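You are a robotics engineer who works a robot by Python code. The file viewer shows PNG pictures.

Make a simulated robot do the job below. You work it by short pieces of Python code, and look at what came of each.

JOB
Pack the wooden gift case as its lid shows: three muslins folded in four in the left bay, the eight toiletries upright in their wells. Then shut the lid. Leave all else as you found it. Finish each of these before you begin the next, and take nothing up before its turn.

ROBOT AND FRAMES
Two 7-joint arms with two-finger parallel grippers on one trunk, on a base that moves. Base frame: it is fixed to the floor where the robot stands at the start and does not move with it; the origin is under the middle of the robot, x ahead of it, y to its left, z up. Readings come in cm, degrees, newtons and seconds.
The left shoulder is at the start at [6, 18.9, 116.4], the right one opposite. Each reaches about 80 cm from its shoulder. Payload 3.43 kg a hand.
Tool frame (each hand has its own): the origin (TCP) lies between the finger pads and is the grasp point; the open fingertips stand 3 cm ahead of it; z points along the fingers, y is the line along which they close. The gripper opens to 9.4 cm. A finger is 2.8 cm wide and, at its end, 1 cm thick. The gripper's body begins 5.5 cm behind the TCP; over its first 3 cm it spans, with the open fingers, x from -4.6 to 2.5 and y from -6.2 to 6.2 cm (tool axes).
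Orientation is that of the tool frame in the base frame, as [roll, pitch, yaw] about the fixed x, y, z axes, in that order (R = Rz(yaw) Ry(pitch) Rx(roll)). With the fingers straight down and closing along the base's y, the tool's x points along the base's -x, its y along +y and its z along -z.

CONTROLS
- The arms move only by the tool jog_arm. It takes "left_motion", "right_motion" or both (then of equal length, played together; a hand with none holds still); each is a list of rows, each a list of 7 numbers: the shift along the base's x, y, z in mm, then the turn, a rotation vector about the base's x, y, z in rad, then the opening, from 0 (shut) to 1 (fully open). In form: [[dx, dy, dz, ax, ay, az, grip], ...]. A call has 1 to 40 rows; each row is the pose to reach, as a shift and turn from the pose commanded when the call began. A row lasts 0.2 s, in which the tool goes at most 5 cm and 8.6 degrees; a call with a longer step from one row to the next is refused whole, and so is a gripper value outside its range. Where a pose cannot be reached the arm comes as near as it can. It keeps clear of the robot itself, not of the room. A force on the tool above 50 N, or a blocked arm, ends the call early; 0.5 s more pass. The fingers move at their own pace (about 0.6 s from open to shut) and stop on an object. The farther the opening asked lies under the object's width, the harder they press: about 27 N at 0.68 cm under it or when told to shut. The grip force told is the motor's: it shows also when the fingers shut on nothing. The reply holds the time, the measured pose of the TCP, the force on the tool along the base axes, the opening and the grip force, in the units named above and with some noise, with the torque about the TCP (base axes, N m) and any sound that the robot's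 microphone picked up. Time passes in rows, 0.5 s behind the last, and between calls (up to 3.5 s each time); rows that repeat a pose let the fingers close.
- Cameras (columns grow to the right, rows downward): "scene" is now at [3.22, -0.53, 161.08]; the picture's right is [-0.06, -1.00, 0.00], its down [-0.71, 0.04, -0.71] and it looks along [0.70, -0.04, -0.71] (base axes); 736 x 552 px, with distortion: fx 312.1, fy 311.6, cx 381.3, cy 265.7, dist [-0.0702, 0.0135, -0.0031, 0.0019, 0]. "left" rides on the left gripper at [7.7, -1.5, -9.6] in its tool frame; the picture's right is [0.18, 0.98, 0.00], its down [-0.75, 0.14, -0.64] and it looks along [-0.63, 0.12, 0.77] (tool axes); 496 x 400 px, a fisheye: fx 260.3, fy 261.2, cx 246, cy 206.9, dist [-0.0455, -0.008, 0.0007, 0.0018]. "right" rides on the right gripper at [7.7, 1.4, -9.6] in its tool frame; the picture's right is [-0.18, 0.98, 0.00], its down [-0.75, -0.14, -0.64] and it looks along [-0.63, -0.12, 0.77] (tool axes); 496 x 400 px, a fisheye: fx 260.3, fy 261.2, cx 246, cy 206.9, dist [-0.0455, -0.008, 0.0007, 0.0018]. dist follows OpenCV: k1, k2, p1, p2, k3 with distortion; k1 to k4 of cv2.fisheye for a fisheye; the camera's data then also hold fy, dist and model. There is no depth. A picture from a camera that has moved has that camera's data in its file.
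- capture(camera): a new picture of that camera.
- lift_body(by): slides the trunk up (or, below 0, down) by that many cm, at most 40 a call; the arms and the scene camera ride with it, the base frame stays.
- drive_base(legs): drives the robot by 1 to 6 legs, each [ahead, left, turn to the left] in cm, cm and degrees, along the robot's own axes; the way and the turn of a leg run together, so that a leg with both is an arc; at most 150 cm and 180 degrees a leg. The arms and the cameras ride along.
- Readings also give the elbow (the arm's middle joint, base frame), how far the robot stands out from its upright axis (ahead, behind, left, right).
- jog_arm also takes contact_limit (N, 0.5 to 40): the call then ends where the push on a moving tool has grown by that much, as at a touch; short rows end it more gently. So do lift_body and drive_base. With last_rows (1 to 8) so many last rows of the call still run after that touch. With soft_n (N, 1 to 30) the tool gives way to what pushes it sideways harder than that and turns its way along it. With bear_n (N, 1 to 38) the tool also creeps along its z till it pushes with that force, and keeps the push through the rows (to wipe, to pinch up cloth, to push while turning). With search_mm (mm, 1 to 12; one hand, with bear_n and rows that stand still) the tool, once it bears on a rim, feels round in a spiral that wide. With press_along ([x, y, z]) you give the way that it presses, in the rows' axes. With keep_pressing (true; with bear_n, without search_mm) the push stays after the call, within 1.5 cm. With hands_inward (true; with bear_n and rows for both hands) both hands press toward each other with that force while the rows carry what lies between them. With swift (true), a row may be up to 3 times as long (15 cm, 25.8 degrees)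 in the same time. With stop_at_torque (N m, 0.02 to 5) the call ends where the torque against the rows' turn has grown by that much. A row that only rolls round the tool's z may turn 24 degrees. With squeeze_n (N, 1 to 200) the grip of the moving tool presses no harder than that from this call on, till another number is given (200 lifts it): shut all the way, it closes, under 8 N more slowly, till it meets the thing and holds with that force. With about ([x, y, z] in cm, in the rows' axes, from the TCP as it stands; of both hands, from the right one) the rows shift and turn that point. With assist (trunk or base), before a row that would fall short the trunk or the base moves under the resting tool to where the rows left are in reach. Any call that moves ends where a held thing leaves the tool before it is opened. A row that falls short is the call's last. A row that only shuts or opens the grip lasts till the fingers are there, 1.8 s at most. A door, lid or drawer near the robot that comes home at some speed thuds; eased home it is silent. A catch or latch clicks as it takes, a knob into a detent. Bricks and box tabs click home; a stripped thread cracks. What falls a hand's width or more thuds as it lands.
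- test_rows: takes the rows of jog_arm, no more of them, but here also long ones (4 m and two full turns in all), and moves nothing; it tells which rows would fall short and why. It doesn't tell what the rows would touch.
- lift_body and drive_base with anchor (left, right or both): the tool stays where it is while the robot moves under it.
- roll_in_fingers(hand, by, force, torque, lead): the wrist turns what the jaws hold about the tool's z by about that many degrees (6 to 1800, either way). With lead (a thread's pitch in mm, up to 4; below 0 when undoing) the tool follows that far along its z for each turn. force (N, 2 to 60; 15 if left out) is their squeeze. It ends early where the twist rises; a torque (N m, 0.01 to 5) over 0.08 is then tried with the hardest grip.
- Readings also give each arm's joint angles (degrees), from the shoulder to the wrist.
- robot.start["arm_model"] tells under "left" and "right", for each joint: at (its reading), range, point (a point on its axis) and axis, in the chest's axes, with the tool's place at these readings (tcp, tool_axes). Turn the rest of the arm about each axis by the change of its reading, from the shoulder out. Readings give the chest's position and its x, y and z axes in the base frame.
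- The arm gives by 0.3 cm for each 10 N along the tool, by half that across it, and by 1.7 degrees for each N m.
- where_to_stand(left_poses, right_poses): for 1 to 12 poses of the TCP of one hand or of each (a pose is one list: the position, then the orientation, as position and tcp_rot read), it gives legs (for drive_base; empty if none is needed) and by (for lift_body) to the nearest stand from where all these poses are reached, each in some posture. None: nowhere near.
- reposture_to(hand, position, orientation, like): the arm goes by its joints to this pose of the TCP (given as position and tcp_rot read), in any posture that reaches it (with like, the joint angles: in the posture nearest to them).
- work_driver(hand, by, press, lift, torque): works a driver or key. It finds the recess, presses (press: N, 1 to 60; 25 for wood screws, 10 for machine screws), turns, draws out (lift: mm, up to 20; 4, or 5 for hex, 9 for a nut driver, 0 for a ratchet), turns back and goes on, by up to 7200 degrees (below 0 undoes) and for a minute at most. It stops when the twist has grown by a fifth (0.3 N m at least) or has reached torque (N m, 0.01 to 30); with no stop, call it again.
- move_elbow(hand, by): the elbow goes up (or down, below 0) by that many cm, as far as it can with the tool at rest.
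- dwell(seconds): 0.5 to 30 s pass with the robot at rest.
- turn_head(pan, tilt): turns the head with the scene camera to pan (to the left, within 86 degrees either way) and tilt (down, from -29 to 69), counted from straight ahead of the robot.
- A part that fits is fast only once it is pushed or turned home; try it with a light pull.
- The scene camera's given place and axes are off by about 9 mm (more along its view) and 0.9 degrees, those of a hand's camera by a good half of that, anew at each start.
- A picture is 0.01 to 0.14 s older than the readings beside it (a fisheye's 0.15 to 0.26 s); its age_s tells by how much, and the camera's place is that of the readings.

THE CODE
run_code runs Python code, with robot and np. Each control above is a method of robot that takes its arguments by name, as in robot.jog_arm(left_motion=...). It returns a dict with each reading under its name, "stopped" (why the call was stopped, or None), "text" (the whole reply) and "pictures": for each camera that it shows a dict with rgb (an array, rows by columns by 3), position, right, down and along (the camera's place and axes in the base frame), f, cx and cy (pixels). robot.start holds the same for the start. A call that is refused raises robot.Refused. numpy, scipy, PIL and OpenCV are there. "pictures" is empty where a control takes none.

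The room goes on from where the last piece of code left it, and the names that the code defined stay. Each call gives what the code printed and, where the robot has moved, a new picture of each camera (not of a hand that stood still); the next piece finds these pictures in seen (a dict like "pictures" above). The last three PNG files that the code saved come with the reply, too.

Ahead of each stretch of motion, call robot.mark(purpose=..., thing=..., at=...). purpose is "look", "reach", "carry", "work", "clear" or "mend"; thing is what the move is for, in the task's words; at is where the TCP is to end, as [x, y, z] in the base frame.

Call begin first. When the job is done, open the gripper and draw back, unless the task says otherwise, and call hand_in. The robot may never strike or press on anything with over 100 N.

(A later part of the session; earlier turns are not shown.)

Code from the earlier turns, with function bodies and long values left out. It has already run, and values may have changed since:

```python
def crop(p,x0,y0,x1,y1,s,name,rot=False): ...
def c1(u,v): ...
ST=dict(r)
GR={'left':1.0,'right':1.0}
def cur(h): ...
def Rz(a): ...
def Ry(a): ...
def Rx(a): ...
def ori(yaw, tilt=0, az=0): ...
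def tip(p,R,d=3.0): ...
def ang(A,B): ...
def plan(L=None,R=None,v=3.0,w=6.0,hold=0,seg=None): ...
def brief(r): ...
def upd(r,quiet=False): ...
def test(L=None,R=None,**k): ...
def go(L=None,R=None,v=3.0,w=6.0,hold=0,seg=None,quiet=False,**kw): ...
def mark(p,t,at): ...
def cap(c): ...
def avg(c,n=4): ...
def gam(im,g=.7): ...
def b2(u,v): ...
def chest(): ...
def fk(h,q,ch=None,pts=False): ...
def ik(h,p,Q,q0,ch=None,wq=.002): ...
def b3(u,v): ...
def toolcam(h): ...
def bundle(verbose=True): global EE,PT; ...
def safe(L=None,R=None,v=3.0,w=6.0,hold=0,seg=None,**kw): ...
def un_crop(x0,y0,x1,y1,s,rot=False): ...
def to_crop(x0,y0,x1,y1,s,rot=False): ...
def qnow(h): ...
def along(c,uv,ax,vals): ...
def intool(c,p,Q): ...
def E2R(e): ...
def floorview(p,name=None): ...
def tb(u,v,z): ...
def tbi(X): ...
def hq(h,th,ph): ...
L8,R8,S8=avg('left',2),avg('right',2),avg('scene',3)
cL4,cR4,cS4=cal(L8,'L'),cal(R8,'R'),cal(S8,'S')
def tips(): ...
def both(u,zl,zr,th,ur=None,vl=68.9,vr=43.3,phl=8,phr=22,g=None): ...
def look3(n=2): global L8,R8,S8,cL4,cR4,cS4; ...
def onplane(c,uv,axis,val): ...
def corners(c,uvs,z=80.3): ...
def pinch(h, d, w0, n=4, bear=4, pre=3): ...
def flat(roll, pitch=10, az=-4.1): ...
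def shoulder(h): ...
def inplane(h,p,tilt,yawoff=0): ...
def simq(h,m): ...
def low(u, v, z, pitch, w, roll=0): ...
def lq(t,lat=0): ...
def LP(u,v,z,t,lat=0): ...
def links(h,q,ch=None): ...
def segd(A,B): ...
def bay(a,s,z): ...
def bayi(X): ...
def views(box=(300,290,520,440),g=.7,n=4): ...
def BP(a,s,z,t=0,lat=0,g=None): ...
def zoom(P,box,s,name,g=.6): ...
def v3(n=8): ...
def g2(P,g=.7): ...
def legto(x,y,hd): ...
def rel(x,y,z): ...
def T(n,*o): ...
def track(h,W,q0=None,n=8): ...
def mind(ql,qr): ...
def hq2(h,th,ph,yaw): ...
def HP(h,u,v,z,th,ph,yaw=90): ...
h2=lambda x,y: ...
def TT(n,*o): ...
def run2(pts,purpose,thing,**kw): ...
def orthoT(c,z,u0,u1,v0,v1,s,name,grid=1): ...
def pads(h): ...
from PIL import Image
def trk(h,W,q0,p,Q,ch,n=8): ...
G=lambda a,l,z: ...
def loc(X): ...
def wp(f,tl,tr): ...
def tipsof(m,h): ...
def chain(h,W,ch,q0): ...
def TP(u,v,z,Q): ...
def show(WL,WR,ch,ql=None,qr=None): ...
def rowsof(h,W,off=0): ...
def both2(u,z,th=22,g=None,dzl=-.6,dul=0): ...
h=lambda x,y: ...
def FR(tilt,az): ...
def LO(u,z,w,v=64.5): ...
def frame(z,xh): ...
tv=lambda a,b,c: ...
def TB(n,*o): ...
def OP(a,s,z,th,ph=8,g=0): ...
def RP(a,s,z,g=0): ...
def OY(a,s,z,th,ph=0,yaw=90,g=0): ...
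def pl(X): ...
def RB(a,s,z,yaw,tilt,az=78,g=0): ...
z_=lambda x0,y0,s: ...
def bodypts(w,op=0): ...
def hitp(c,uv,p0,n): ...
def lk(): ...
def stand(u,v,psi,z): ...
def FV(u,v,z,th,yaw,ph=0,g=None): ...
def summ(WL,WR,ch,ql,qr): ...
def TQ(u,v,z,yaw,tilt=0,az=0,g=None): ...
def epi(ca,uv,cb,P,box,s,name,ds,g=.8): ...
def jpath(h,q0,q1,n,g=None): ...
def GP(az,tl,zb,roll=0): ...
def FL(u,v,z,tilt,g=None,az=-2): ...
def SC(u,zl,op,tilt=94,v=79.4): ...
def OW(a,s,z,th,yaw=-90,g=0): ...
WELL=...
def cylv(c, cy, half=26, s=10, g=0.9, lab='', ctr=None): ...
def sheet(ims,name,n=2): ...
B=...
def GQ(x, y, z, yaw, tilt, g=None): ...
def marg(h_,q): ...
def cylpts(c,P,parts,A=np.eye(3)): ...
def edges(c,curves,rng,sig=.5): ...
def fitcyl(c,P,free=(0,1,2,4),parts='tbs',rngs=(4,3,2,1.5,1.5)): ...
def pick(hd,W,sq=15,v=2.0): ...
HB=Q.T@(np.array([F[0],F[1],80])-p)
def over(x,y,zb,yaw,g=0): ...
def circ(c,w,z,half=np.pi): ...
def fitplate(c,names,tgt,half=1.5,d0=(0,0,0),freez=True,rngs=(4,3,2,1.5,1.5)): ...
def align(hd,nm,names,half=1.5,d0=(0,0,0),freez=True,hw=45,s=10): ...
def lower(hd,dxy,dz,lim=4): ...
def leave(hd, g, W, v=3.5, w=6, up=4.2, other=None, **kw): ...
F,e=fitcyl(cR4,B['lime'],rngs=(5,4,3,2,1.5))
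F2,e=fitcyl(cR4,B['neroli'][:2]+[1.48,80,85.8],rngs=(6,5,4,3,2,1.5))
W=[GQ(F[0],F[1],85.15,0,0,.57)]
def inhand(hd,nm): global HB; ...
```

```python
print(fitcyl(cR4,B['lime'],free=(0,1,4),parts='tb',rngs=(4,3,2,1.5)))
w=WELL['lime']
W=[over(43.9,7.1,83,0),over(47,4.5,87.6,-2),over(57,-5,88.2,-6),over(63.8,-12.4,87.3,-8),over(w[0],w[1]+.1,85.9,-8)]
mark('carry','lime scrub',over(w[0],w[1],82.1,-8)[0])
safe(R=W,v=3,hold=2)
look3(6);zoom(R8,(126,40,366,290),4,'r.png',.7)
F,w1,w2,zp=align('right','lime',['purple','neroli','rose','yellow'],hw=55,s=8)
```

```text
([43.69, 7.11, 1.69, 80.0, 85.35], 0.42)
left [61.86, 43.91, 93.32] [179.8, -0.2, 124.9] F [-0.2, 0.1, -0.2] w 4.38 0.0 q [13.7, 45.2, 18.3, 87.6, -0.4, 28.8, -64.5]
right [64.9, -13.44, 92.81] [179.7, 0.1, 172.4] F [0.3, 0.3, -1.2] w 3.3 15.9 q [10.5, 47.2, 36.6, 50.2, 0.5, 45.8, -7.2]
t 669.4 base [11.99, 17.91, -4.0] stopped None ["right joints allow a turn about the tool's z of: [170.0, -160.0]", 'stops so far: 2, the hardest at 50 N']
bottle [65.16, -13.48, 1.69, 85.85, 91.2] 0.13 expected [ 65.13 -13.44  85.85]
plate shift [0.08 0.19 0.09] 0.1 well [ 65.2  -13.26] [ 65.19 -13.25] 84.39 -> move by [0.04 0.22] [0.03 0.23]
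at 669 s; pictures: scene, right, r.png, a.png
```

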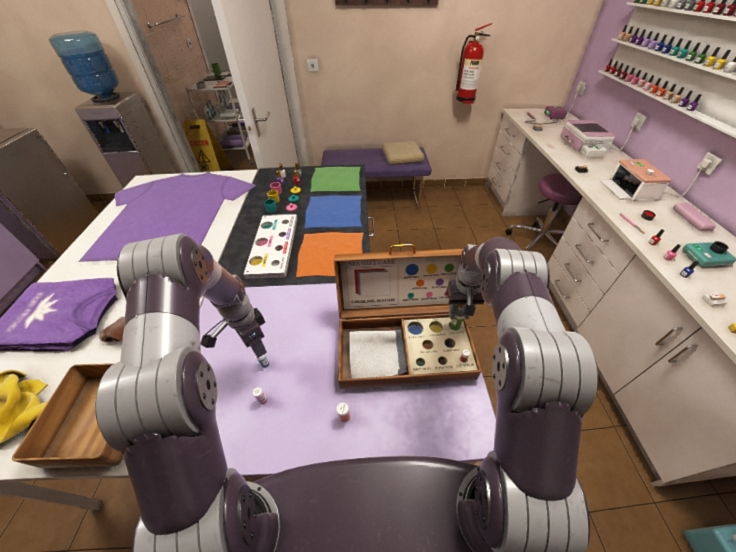

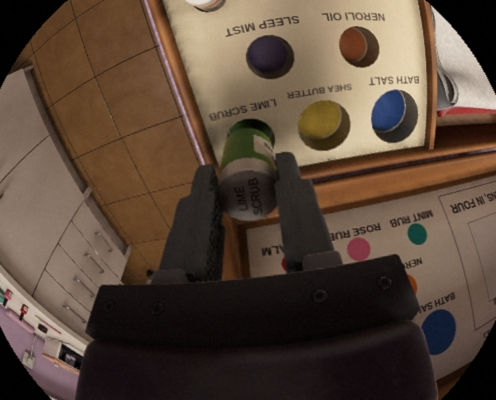

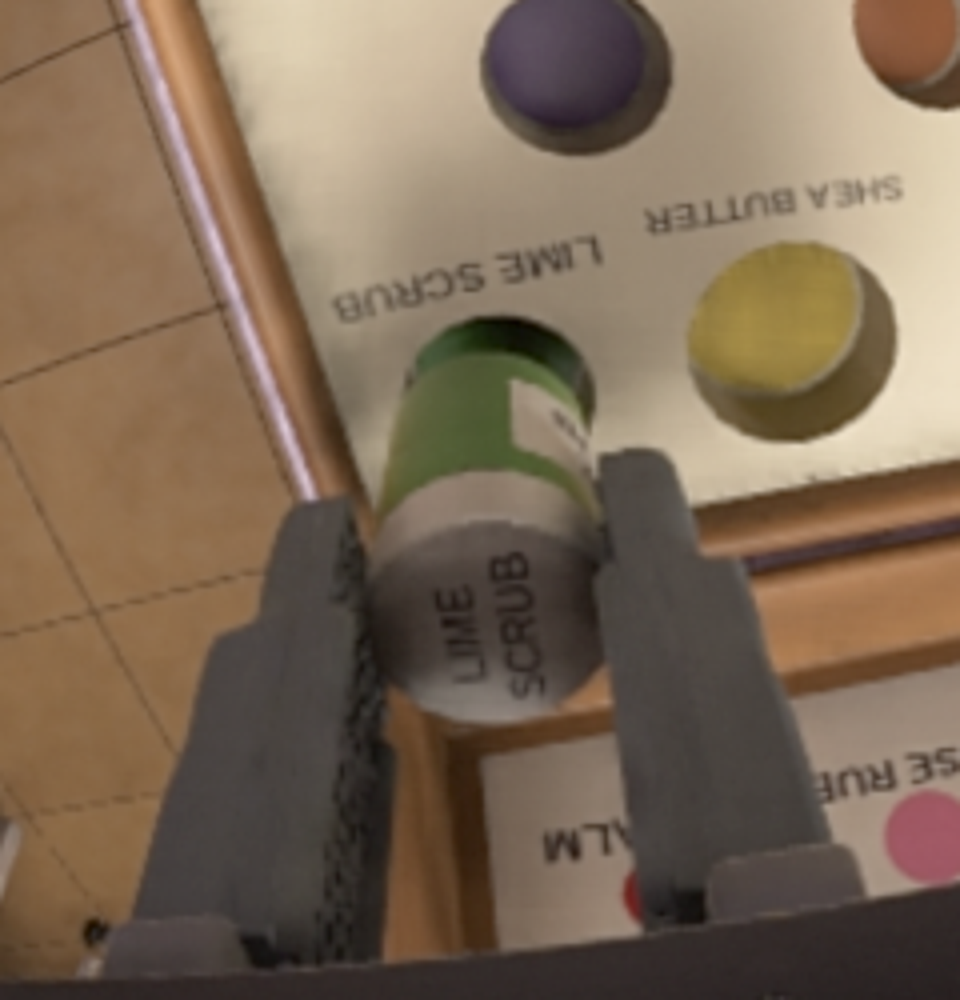

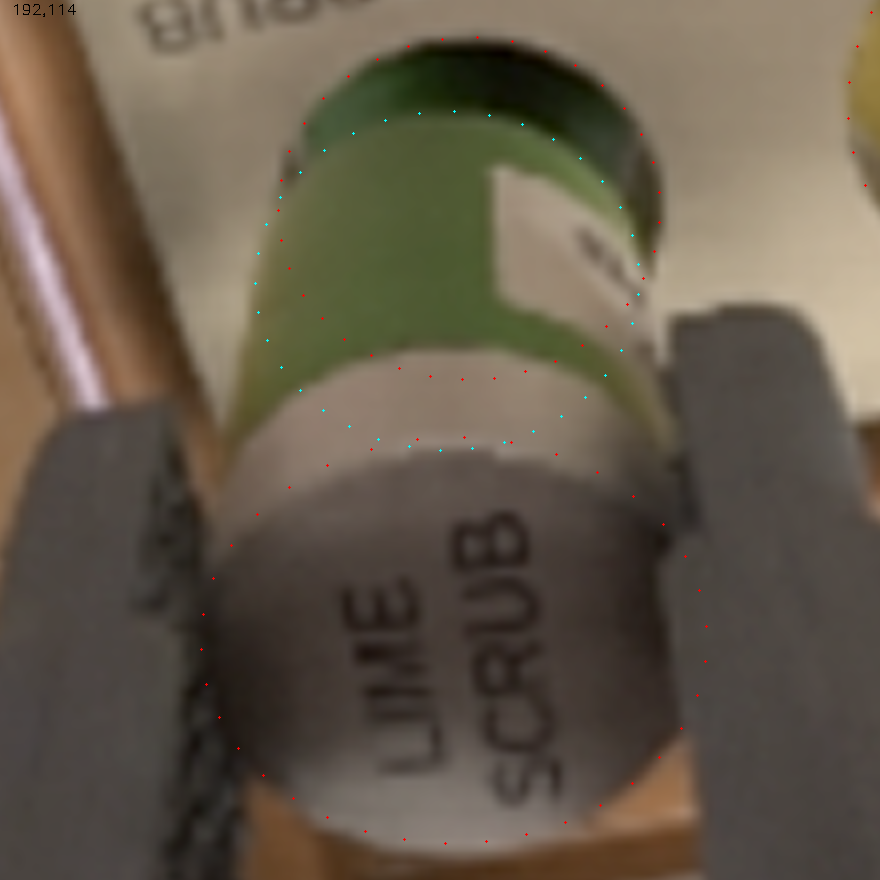

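```python
mark('carry','lime scrub',over(65.19,-13.26,82.1,-8)[0])
lower('right',(.03,.23),3.95)
look3(3);zoom(R8,(126,40,366,290),4,'r.png',.7)
```

```text
left [61.84, 43.93, 93.33] [179.8, -0.2, 124.9] F [-0.2, -0.1, -0.2] w 4.38 0.1 q [13.7, 45.2, 18.3, 87.6, -0.4, 28.8, -64.5]
right [64.97, -13.22, 89.06] [179.8, 0.1, 172.4] F [0.2, 0.2, 2.3] w 3.3 15.3 q [10.2, 53.2, 36.2, 47.3, 0.4, 43.2, -6.8]
t 671.5 base [11.99, 17.91, -4.0] stopped None ["right joints allow a turn about the tool's z of: [170.0, -160.0]", 'stops so far: 2, the hardest at 50 N']
foot at [ 65.2  -13.24  82.1 ]
at 672 s; pictures: scene, right, r.png
```

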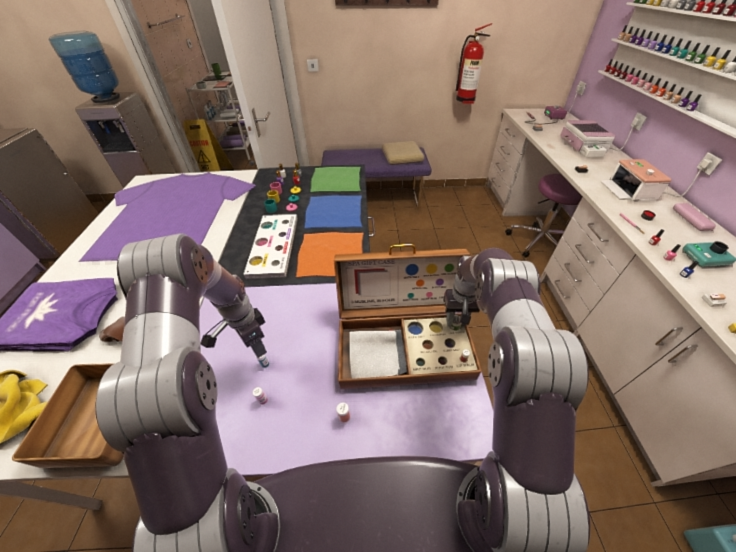

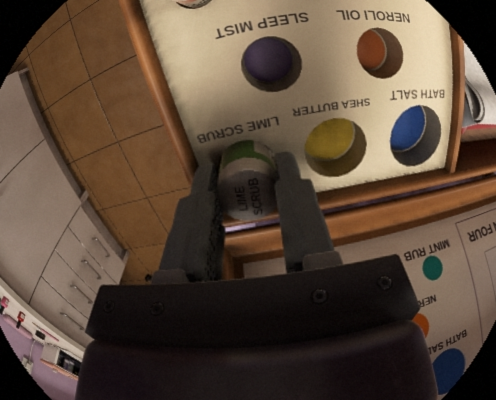

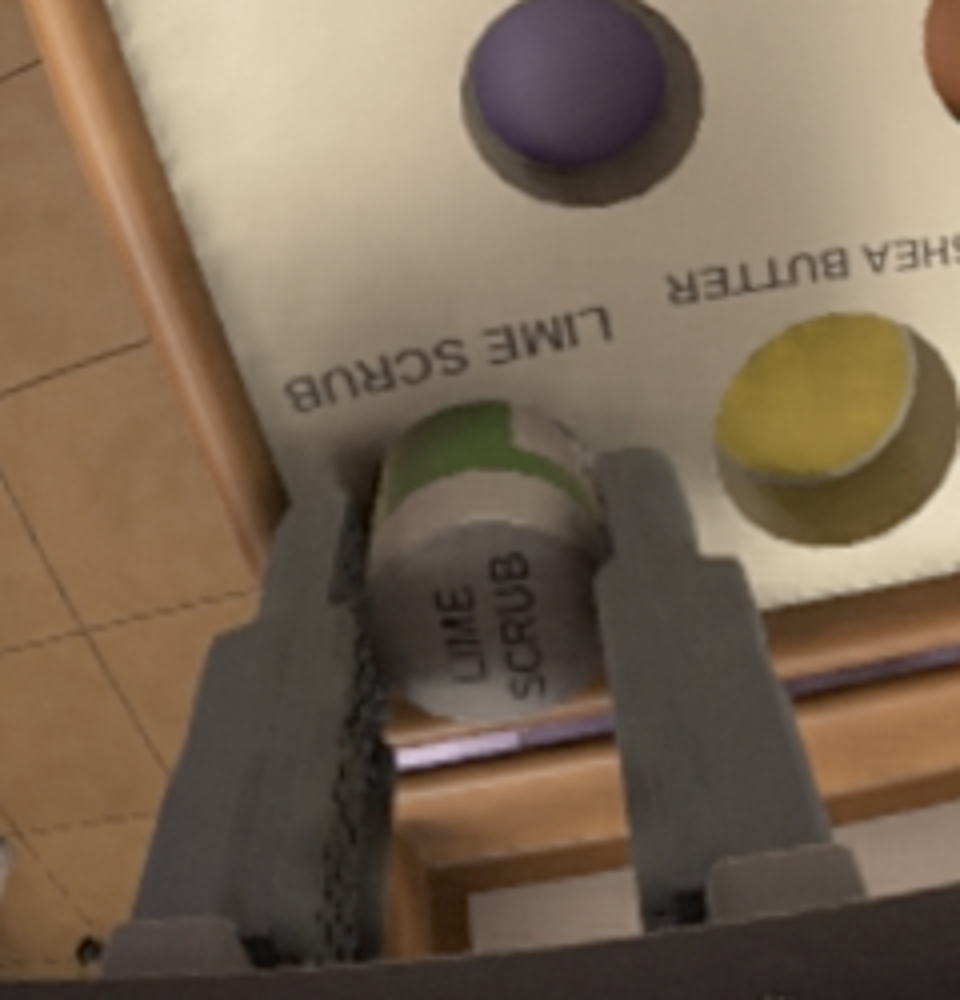

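```python
W=[GQ(55,3,93,5,0,.5),GQ(43.7,22.2,90,15,0,.53)]
pl=cur('left');show([pl,pl],[a[:2] for a in W],chest())
mark('reach','neroli oil',W[-1][0])
leave('right',.46,W)
look3(6)
F,e=fitcyl(cR4,B['neroli'],rngs=(6,5,4,3,2,1.5));print(F,e)
Image.fromarray(cylv(cR4,[F],42,8,.7)).save('a.png')
```

```text
[ 14  46  18  88  -1  29 -64] 0 [-10  21  52  77   0  30   1] 0 37.7
   [ 14  46  18  88  -1  29 -64] 0 [-45  21  56  79   0  23  26] 0 22.2
left [61.87, 43.99, 93.28] [179.9, -0.1, 124.9] F [-0.1, 0.1, 0.0] w 4.38 0.1 q [13.6, 46.0, 17.0, 88.2, -0.4, 28.7, -64.4]
right [43.68, 22.31, 91.6] [179.9, 0.1, -165.3] F [-0.3, 0.7, -0.5] w 4.89 0.1 q [-44.8, 19.6, 58.7, 77.9, 0.1, 23.5, 26.1]
t 676.0 base [11.99, 17.91, -4.0] stopped None ["right joints allow a turn about the tool's z of: [140.0, -190.0]", 'stops so far: 2, the hardest at 50 N']
[43.8, 21.97, 1.49, 80.0, 86.01] 0.1
at 676 s; pictures: scene, right, a.png
```

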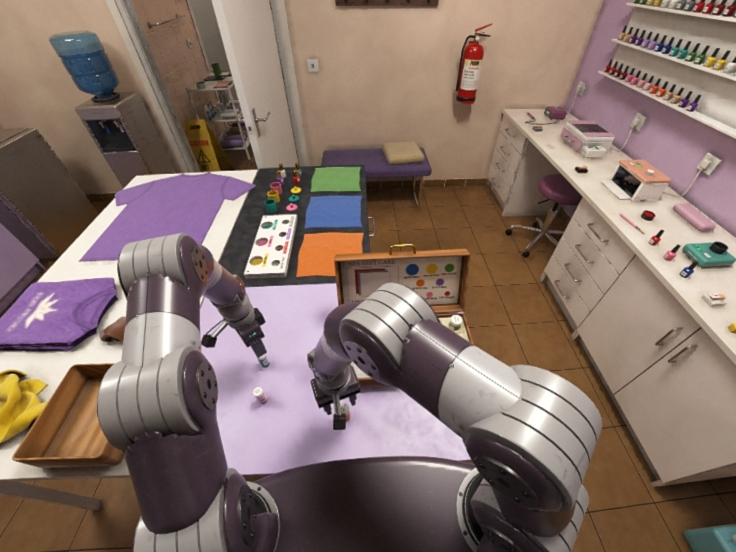

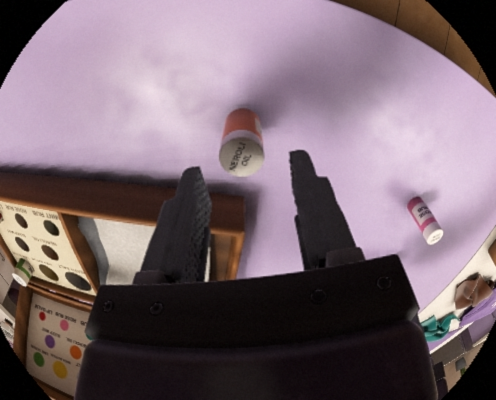

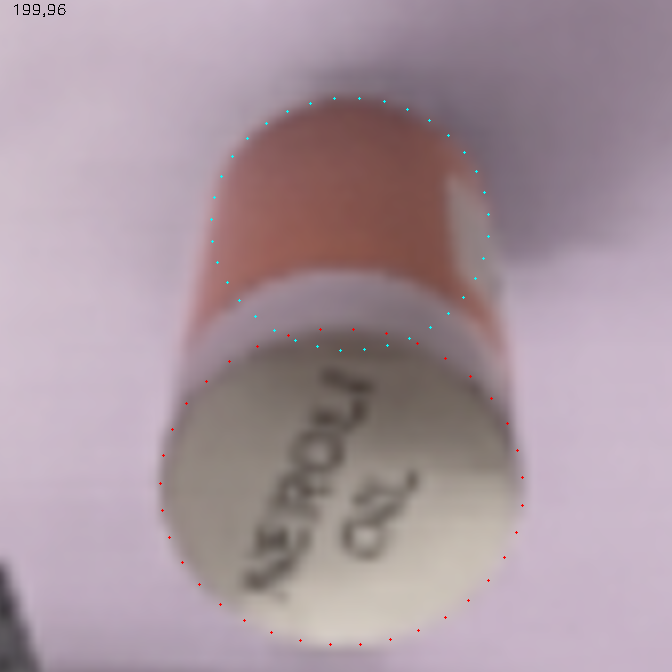

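```python
B['neroli']=F
W=[GQ(F[0]+.05,F[1],85.0,15,0,.53)]
mark('reach','neroli oil',W[-1][0])
pick('right',W)
look3(6);inhand('right','neroli')
```

```text
left [61.87, 44.0, 93.28] [179.9, -0.1, 124.9] F [-0.1, 0.1, -0.2] w 4.38 0.0 q [13.6, 46.0, 17.0, 88.2, -0.4, 28.7, -64.4]
right [43.83, 21.98, 86.85] [-179.6, -0.2, -164.8] F [0.0, 0.5, -0.7] w 2.91 12.7 q [-44.4, 28.4, 59.7, 72.7, -0.8, 19.4, 26.0]
t 678.6 base [11.99, 17.91, -4.0] stopped None ["right joints allow a turn about the tool's z of: [140.0, -190.0]", 'stops so far: 2, the hardest at 50 N']
[43.86, 21.94, 1.49, 80.0, 86.01] 0.19
in hand [-0.04  0.    6.85]
at 679 s; pictures: scene, right, a.png
```

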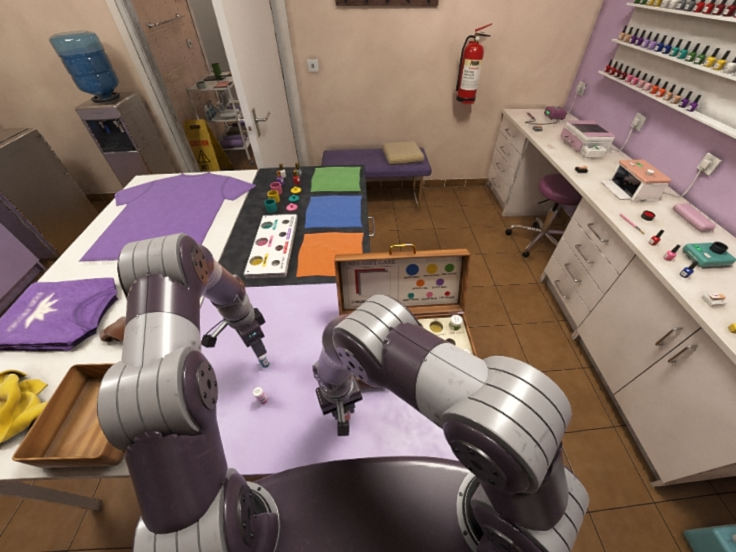

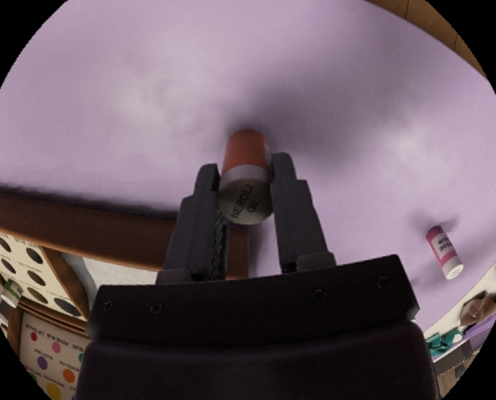

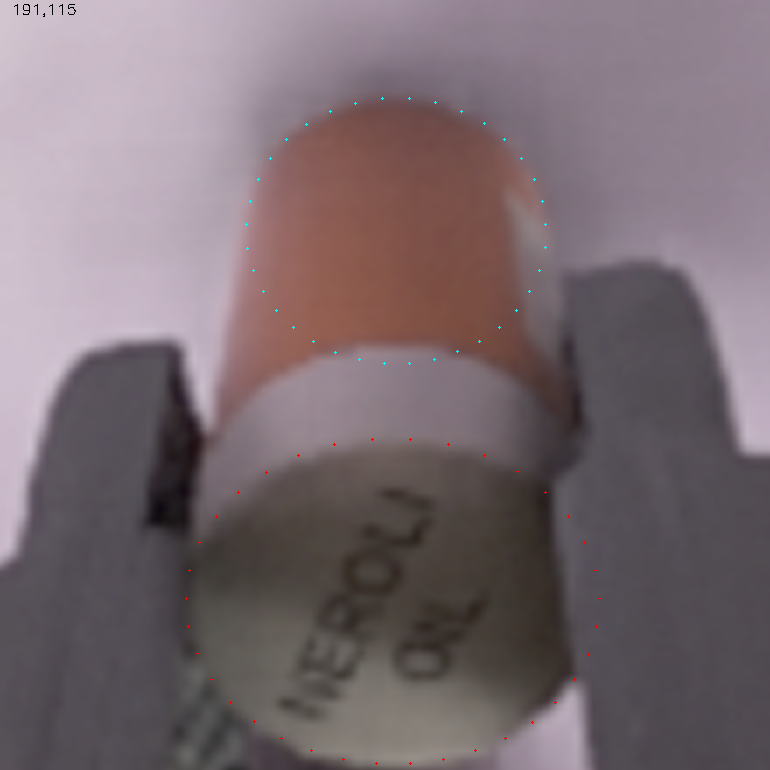

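```python
w=WELL['neroli']
W=[over(43.9,21.8,83,15),over(46.5,18,87.8,10),over(54,6,88.2,2),over(58.8,-2.2,87.2,-4),over(w[0],w[1]+.2,85.8,-4)]
mark('carry','neroli oil',over(w[0],w[1],82.1,-4)[0])
safe(R=W,v=3,hold=2)
look3(6)
F,w1,w2,zp=align('right','neroli',['purple','mint','rose'],hw=55,s=8)
```

```text
left [61.85, 43.94, 93.3] [179.9, -0.2, 124.9] F [-0.2, 0.3, -0.1] w 4.38 0.0 q [13.7, 46.2, 15.9, 89.1, -0.4, 28.5, -64.5]
right [59.82, -3.56, 92.6] [179.7, 0.1, 176.1] F [0.1, 0.4, -1.0] w 2.91 12.9 q [-0.5, 31.9, 48.8, 63.9, 0.6, 35.1, 0.0]
t 681.9 base [11.99, 17.91, -4.0] stopped None ["right joints allow a turn about the tool's z of: [170.0, -170.0]", 'stops so far: 2, the hardest at 50 N']
bottle [59.93, -3.56, 1.49, 85.75, 91.76] 0.19 expected [59.88 -3.53 85.75]
plate shift [-0.12  0.17  0.05] 0.2 well [59.73 -3.53] [59.72 -3.54] 84.35 -> move by [-0.2   0.03] [-0.21  0.02]
at 682 s; pictures: scene, right, a.png
```

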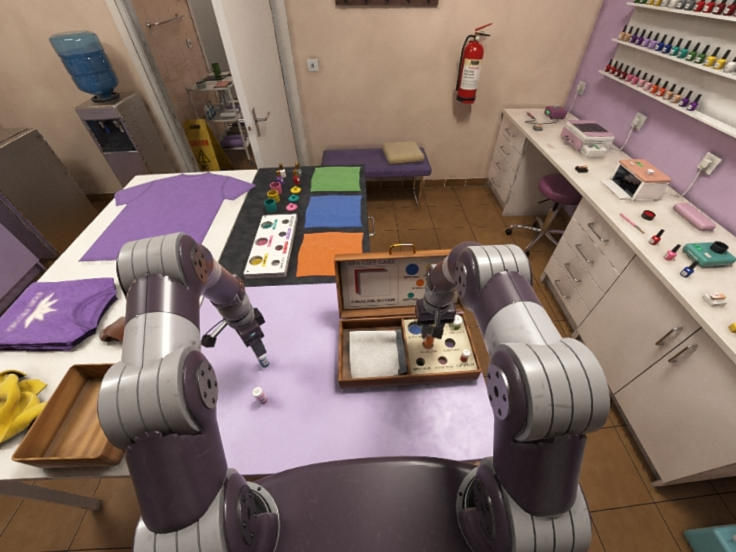

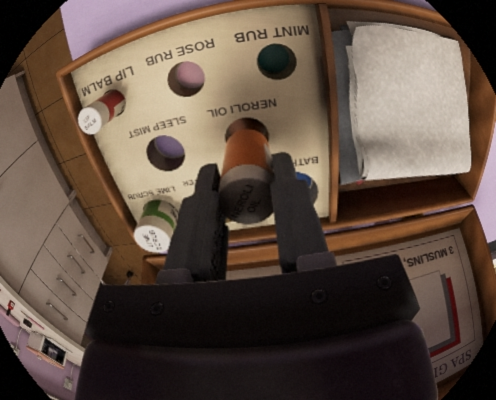

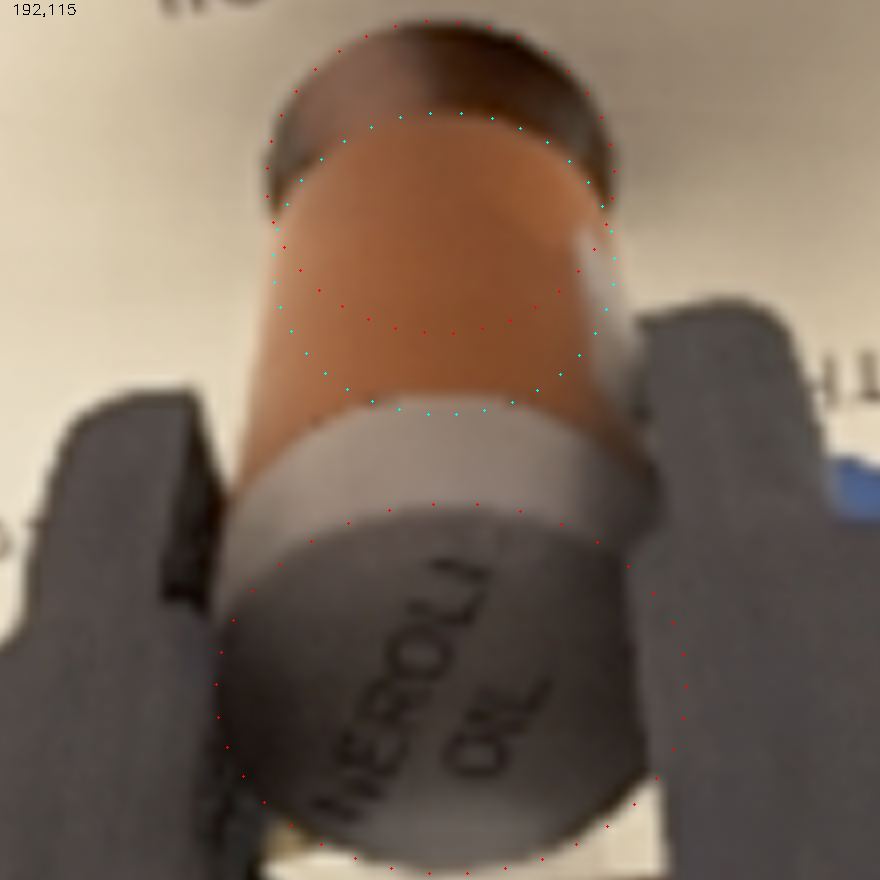

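```python
mark('carry','neroli oil',over(59.72,-3.53,82.1,-4)[0])
lower('right',(-.19,.03),3.8)
look3(3);zoom(R8,(126,10,476,260),3,'r.png',.7)
```

```text
left [61.88, 43.93, 93.3] [179.9, -0.2, 124.9] F [-0.3, 0.0, -0.1] w 4.38 0.1 q [13.7, 46.2, 15.9, 89.1, -0.4, 28.5, -64.5]
right [59.65, -3.54, 88.87] [179.7, 0.1, 176.0] F [0.4, 0.0, 0.3] w 2.91 13.4 q [-0.6, 37.5, 49.4, 61.2, 0.7, 31.6, 0.0]
t 684.1 base [11.99, 17.91, -4.0] stopped None ["right joints allow a turn about the tool's z of: [170.0, -170.0]", 'stops so far: 2, the hardest at 50 N']
foot at [59.71 -3.51 82.02]
at 684 s; pictures: scene, right, r.png
```

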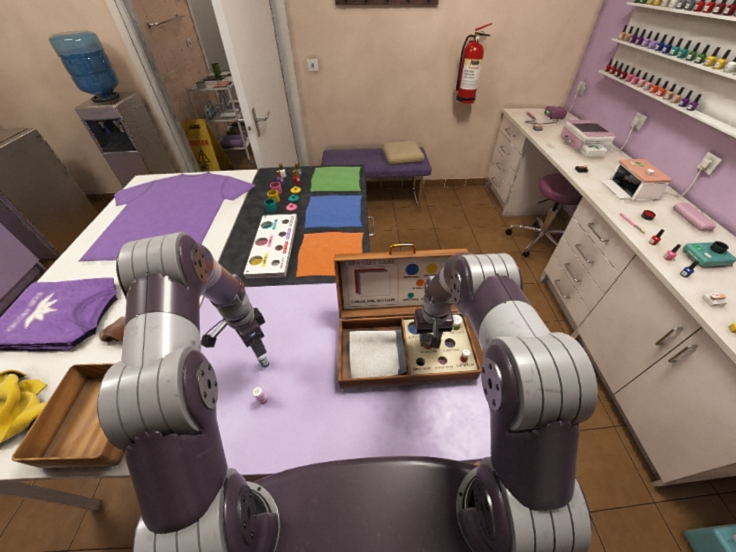

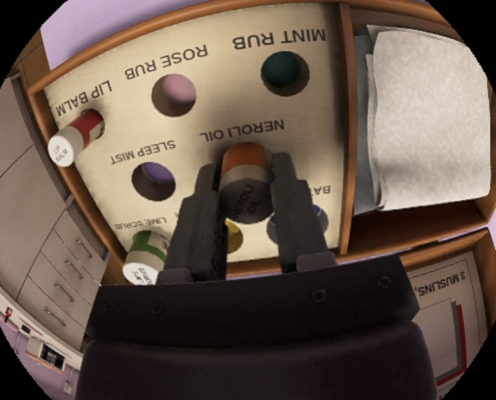

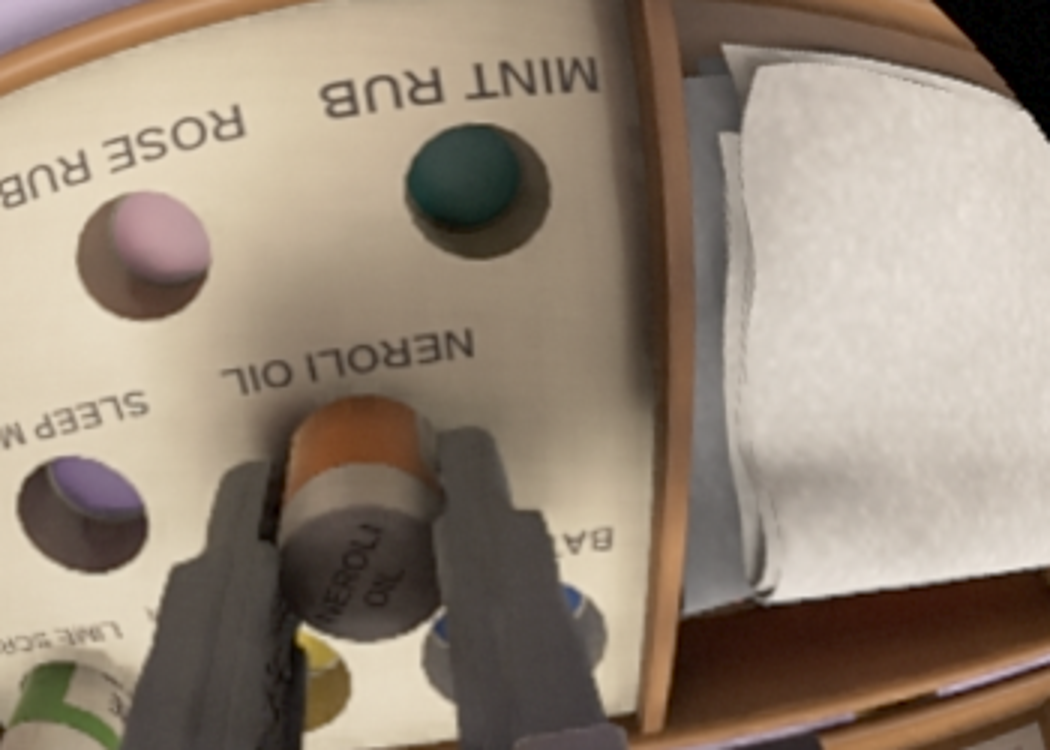

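```python
look3(6)
F,e=fitcyl(cL4,B['mint'],rngs=(4,3,2,1.5));print(F,e);B['mint']=F
W=[GQ(54,-10,95,-8,0,.45),GQ(41,-20,97,-15,0,.5)]
mark('clear','neroli oil',W[-1][0])
leave('right',.42,W)
W=[GQ(F[0],F[1],85.0,-55,0,.47)]
mark('reach','mint rub',W[-1][0])
pick('left',W)
look3(6);inhand('left','mint')
print({k:v for k,v in ST.items() if 'stand' in k or 'out' in k})
```

```text
[62.2, 44.15, 1.16, 80.0, 85.94] 0.18
left [61.89, 43.89, 93.3] [179.9, -0.2, 124.9] F [-0.3, 0.0, -0.1] w 4.38 0.1 q [13.6, 46.8, 14.6, 89.7, -0.4, 28.7, -64.4]
right [41.0, -19.97, 98.76] [180.0, -0.1, 164.9] F [-0.4, 0.4, -0.9] w 4.5 0.0 q [33.7, -0.9, 59.7, 93.6, 0.0, 27.6, -22.5]
t 687.6 base [11.99, 17.91, -4.0] stopped None ["right joints allow a turn about the tool's z of: [190.0, -150.0]", 'stops so far: 2, the hardest at 50 N']
left [62.19, 44.14, 86.83] [-179.9, 0.2, 125.2] F [-0.3, 0.0, -0.2] w 2.31 13.3 q [14.1, 56.4, 16.3, 83.2, 0.6, 23.9, -65.6]
right [41.02, -19.96, 98.75] [-179.9, -0.1, 164.9] F [-0.1, 0.7, -0.9] w 4.5 0.1 q [33.6, -0.9, 59.7, 93.5, -0.2, 27.7, -22.2]
t 690.3 base [11.99, 17.91, -4.0] stopped None ["left joints allow a turn about the tool's z of: [100.0, -230.0]", 'stops so far: 2, the hardest at 50 N']
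[62.12, 44.03, 1.16, 80.0, 85.94] 0.22
in hand [-0.03 -0.11  6.83]
{'stands out': [54.0, 26.0, 37.0, 42.0], "left joints allow a turn about the tool's z of": [100.0, -230.0], "right joints allow a turn about the tool's z of": [190.0, -150.0], 'left hand out of reach, approached as far as the arm can': 'row 4 (row 4: joint 3, 7 at its end (1 is at the shoulder); short by 1.7 cm and 2.0 degrees)', 'right hand out of reach, approached as far as the arm can': 'row 1'}
at 690 s; pictures: scene, right, left, a.png
```

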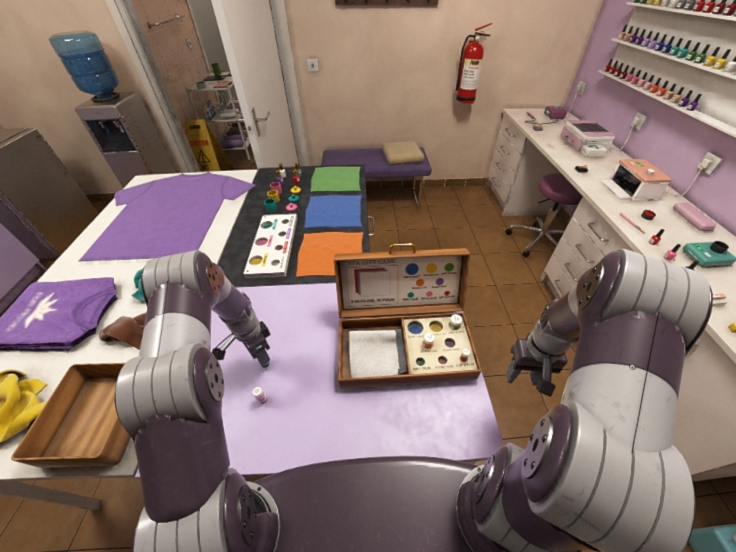

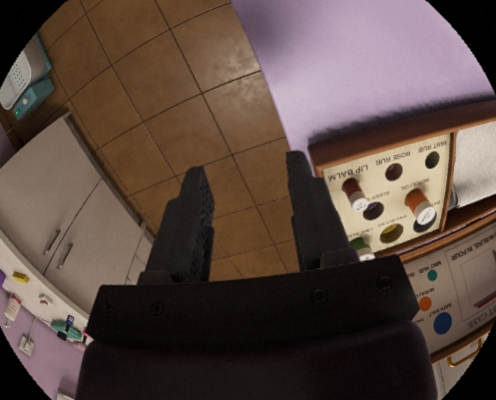

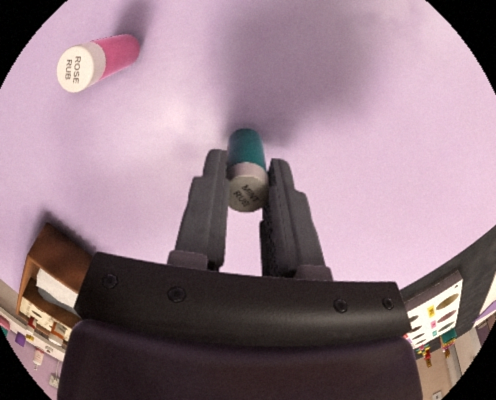

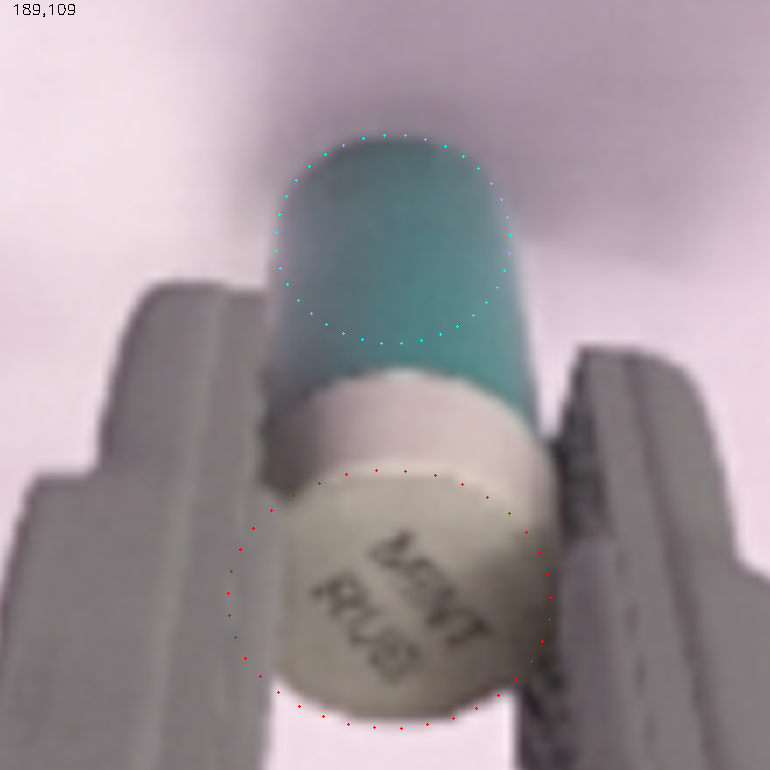

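```python
w=WELL['mint']
W=[over(62,43.8,83,-55),over(60.5,38,87.5,-53),over(56.5,16,88.5,-48),over(55.1,1.5,87.3,-45),over(w[0]+.3,w[1]-.1,85.8,-45)]
mark('carry','mint rub',over(w[0],w[1],82.1,-45)[0])
safe(L=W,v=3.3,hold=2)
look3(6)
F,w1,w2,zp=align('left','mint',['rose'],hw=55,s=8,d0=(.3,-.1,0),freez=False)
```

```text
left [55.03, -0.23, 92.61] [179.8, -0.4, 135.0] F [-0.3, 0.1, -0.4] w 2.28 13.4 q [-41.8, 61.6, 8.3, 66.2, -0.3, 44.1, 0.9]
right [41.0, -20.06, 98.74] [-179.9, -0.1, 164.9] F [0.0, 0.5, -0.6] w 4.5 0.1 q [33.6, -0.9, 59.7, 93.6, -0.3, 27.7, -22.1]
t 695.0 base [11.99, 17.91, -4.0] stopped None ["left joints allow a turn about the tool's z of: [170.0, -170.0]", 'stops so far: 2, the hardest at 50 N']
bottle [54.93, -0.25, 1.16, 85.78, 91.72] 0.24 expected [54.95 -0.27 85.78]
plate shift [ 0.28 -0.35  0.  ] 0.19 well [54.98 -0.68] [54.96 -0.66] 84.3 -> move by [ 0.05 -0.43] [ 0.03 -0.41]
at 695 s; pictures: scene, left, a.png
```

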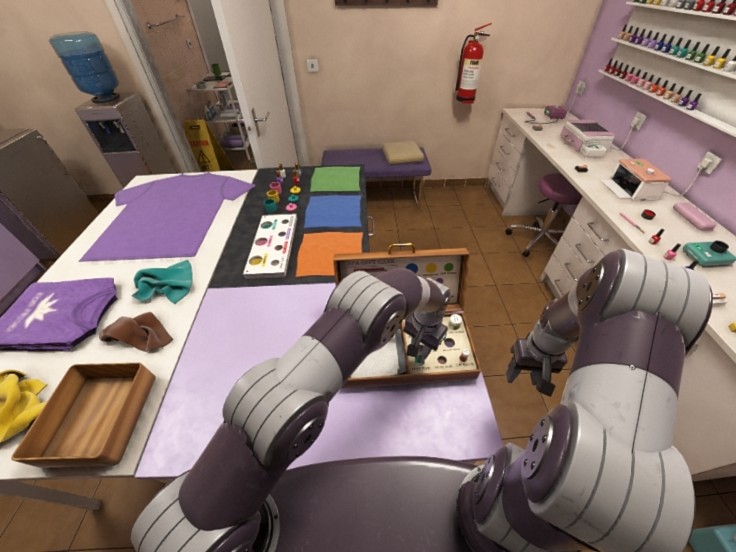

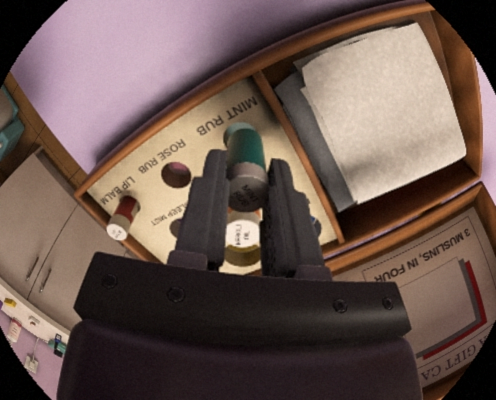

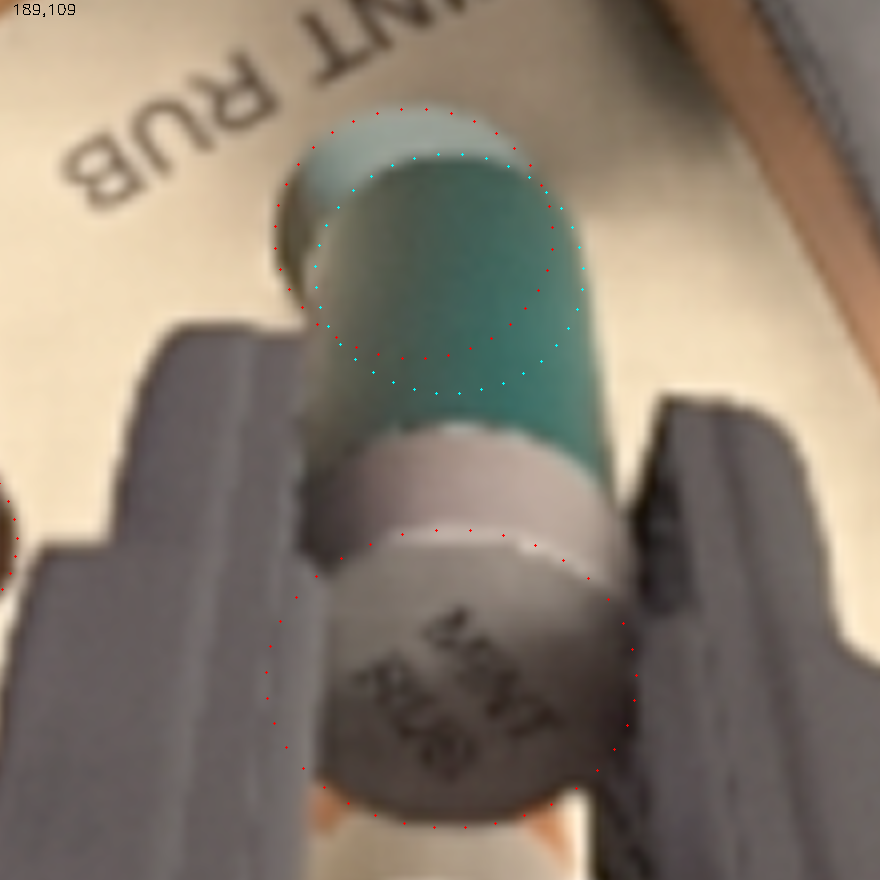

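```python
print(fitplate(cL4,['rose'],'mint',1.3,(.28,-.35,0),True,rngs=(2,1.5,1.5)))
Fr,e=fitcyl(cR4,[54.65,.1,1.16,85.8,91.7],free=(0,1),parts='bl',rngs=(3,2,1.5));print(Fr,e)
print(fitplate(cR4,['rose'],'mint',3.0,(0,0,0),False,rngs=(3,2,1.5)))
sheet([cylv(cR4,[Fr],40,10,.6)],'a.png',1)
```

```text
(array([ 0.25, -0.29,  0.1 ]), np.float64(0.11), array([54.95, -0.62]), array([54.93, -0.64]), np.float64(84.4))
[54.76, 0.35, 1.16, 85.8, 91.7] 0.28
(array([-0.02,  0.08, -0.  ]), np.float64(0.09), array([54.68, -0.25]), array([54.68, -0.25]), np.float64(84.3))
at 695 s; pictures: a.png
```

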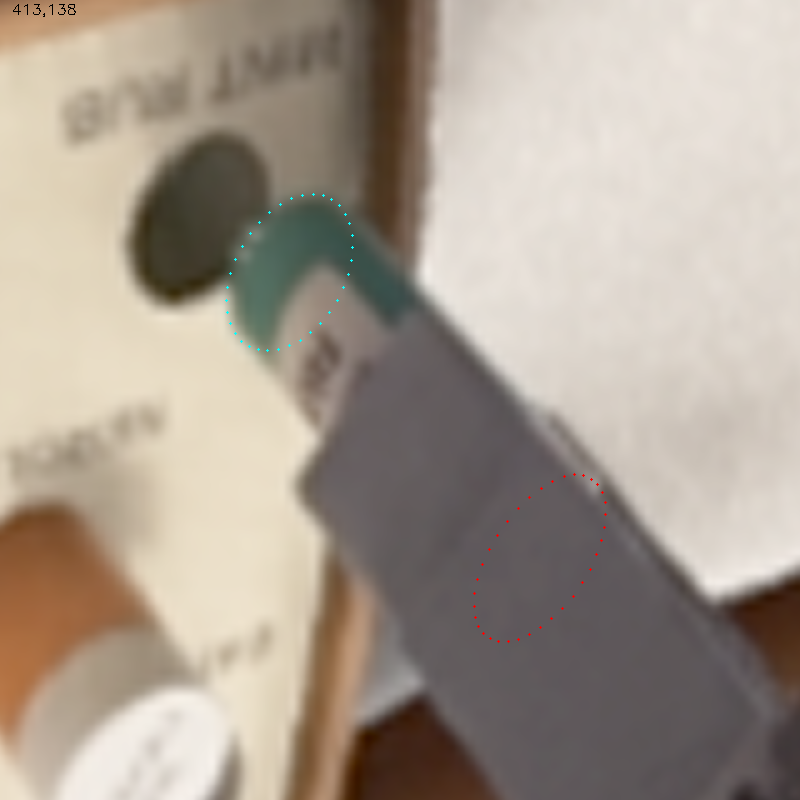

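```python
def lower(hd,dxy,dz,lim=4):
    g=GR[hd];n=int(np.ceil(dz/.45));zs_=np.linspace(0,dz,n+1)[1:]
    if np.hypot(*dxy)>.3: zs_=np.r_[.15,zs_]
    rows=[[round(dxy[0]*10,2),round(dxy[1]*10,2),round(-z*10,2),0,0,0,g] for z in zs_]
    r=upd(robot.jog_arm(**{hd+'_motion':rows},contact_limit=lim));p,Q=cur(hd);print('foot at',(p+Q@HB).round(2));return r
mark('carry','mint rub',over(54.98,-.68,82.1,-45)[0])
lower('left',(.05,-.43),3.8)
look3(3);zoom(L8,(100,60,400,300),3,'l.png',.8)
```

```text
left [55.09, -0.7, 88.88] [179.8, -0.3, 135.0] F [-0.1, -0.3, 1.4] w 2.28 13.0 q [-42.1, 67.5, 8.4, 61.8, -0.3, 42.5, 1.2]
right [40.99, -20.07, 98.74] [-179.9, -0.1, 164.9] F [-0.3, 0.5, -0.8] w 4.5 0.0 q [33.6, -0.9, 59.7, 93.6, -0.3, 27.7, -22.1]
t 697.5 base [11.99, 17.91, -4.0] stopped None ["left joints allow a turn about the tool's z of: [170.0, -170.0]", 'stops so far: 2, the hardest at 50 N']
foot at [55.02 -0.75 82.05]
at 697 s; pictures: scene, left, l.png
```

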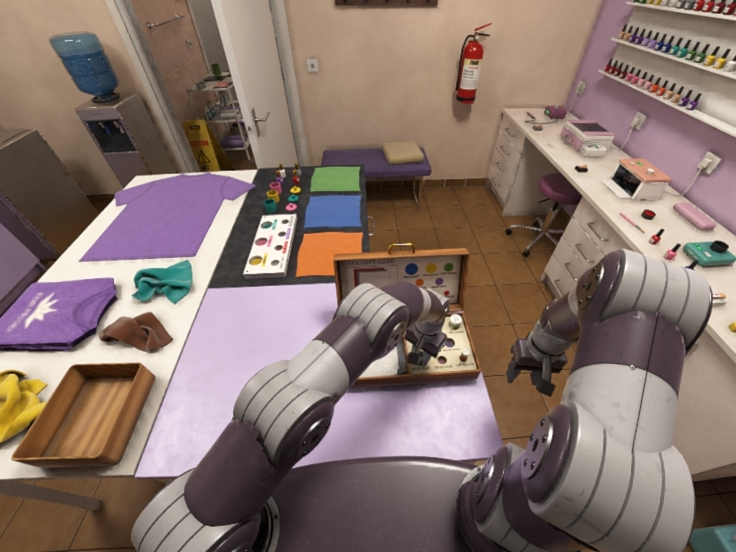

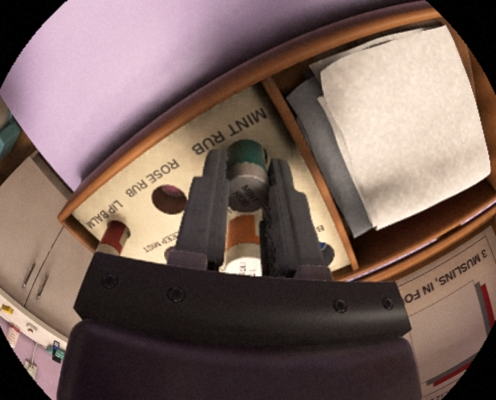

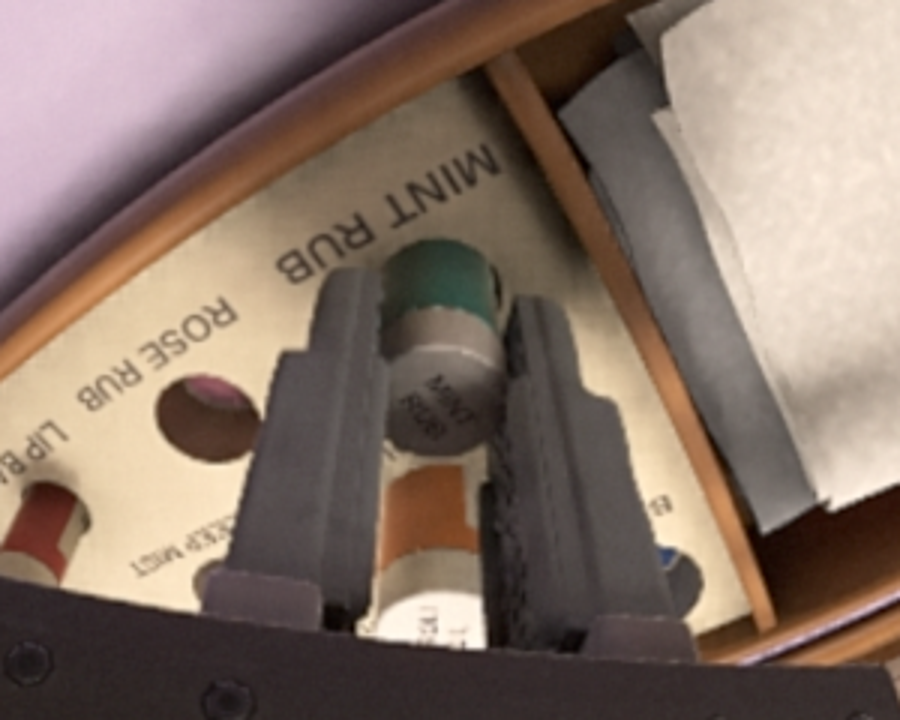

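```python
W=[GQ(53.5,20,93.5,-40,0,.45),GQ(51.35,43.6,90,-35,0,.47)]
mark('reach','rose rub',W[-1][0])
leave('left',.36,W)
look3(6)
F,e=fitcyl(cL4,B['rose'],rngs=(6,5,4,3,2,1.5));print(F,e)
Image.fromarray(cylv(cL4,[F],42,8,.9)).save('a.png');crop(S8,390,305,490,385,9,'s.png')
```

```text
left [51.38, 43.61, 91.78] [-180.0, 0.2, 144.7] F [-0.3, 0.0, -0.2] w 4.29 0.1 q [16.5, 32.4, 30.3, 106.0, 1.1, 11.1, -48.9]
right [41.01, -19.98, 98.77] [-179.9, -0.1, 164.9] F [-0.1, 0.9, -1.0] w 4.5 0.1 q [33.6, -0.8, 59.7, 93.5, -0.3, 27.7, -22.2]
t 702.5 base [11.99, 17.91, -4.0] stopped None ["left joints allow a turn about the tool's z of: [120.0, -220.0]", 'stops so far: 2, the hardest at 50 N']
[51.43, 43.56, 1.14, 80.0, 85.96] 0.2
at 703 s; pictures: scene, left, a.png, s.png
```

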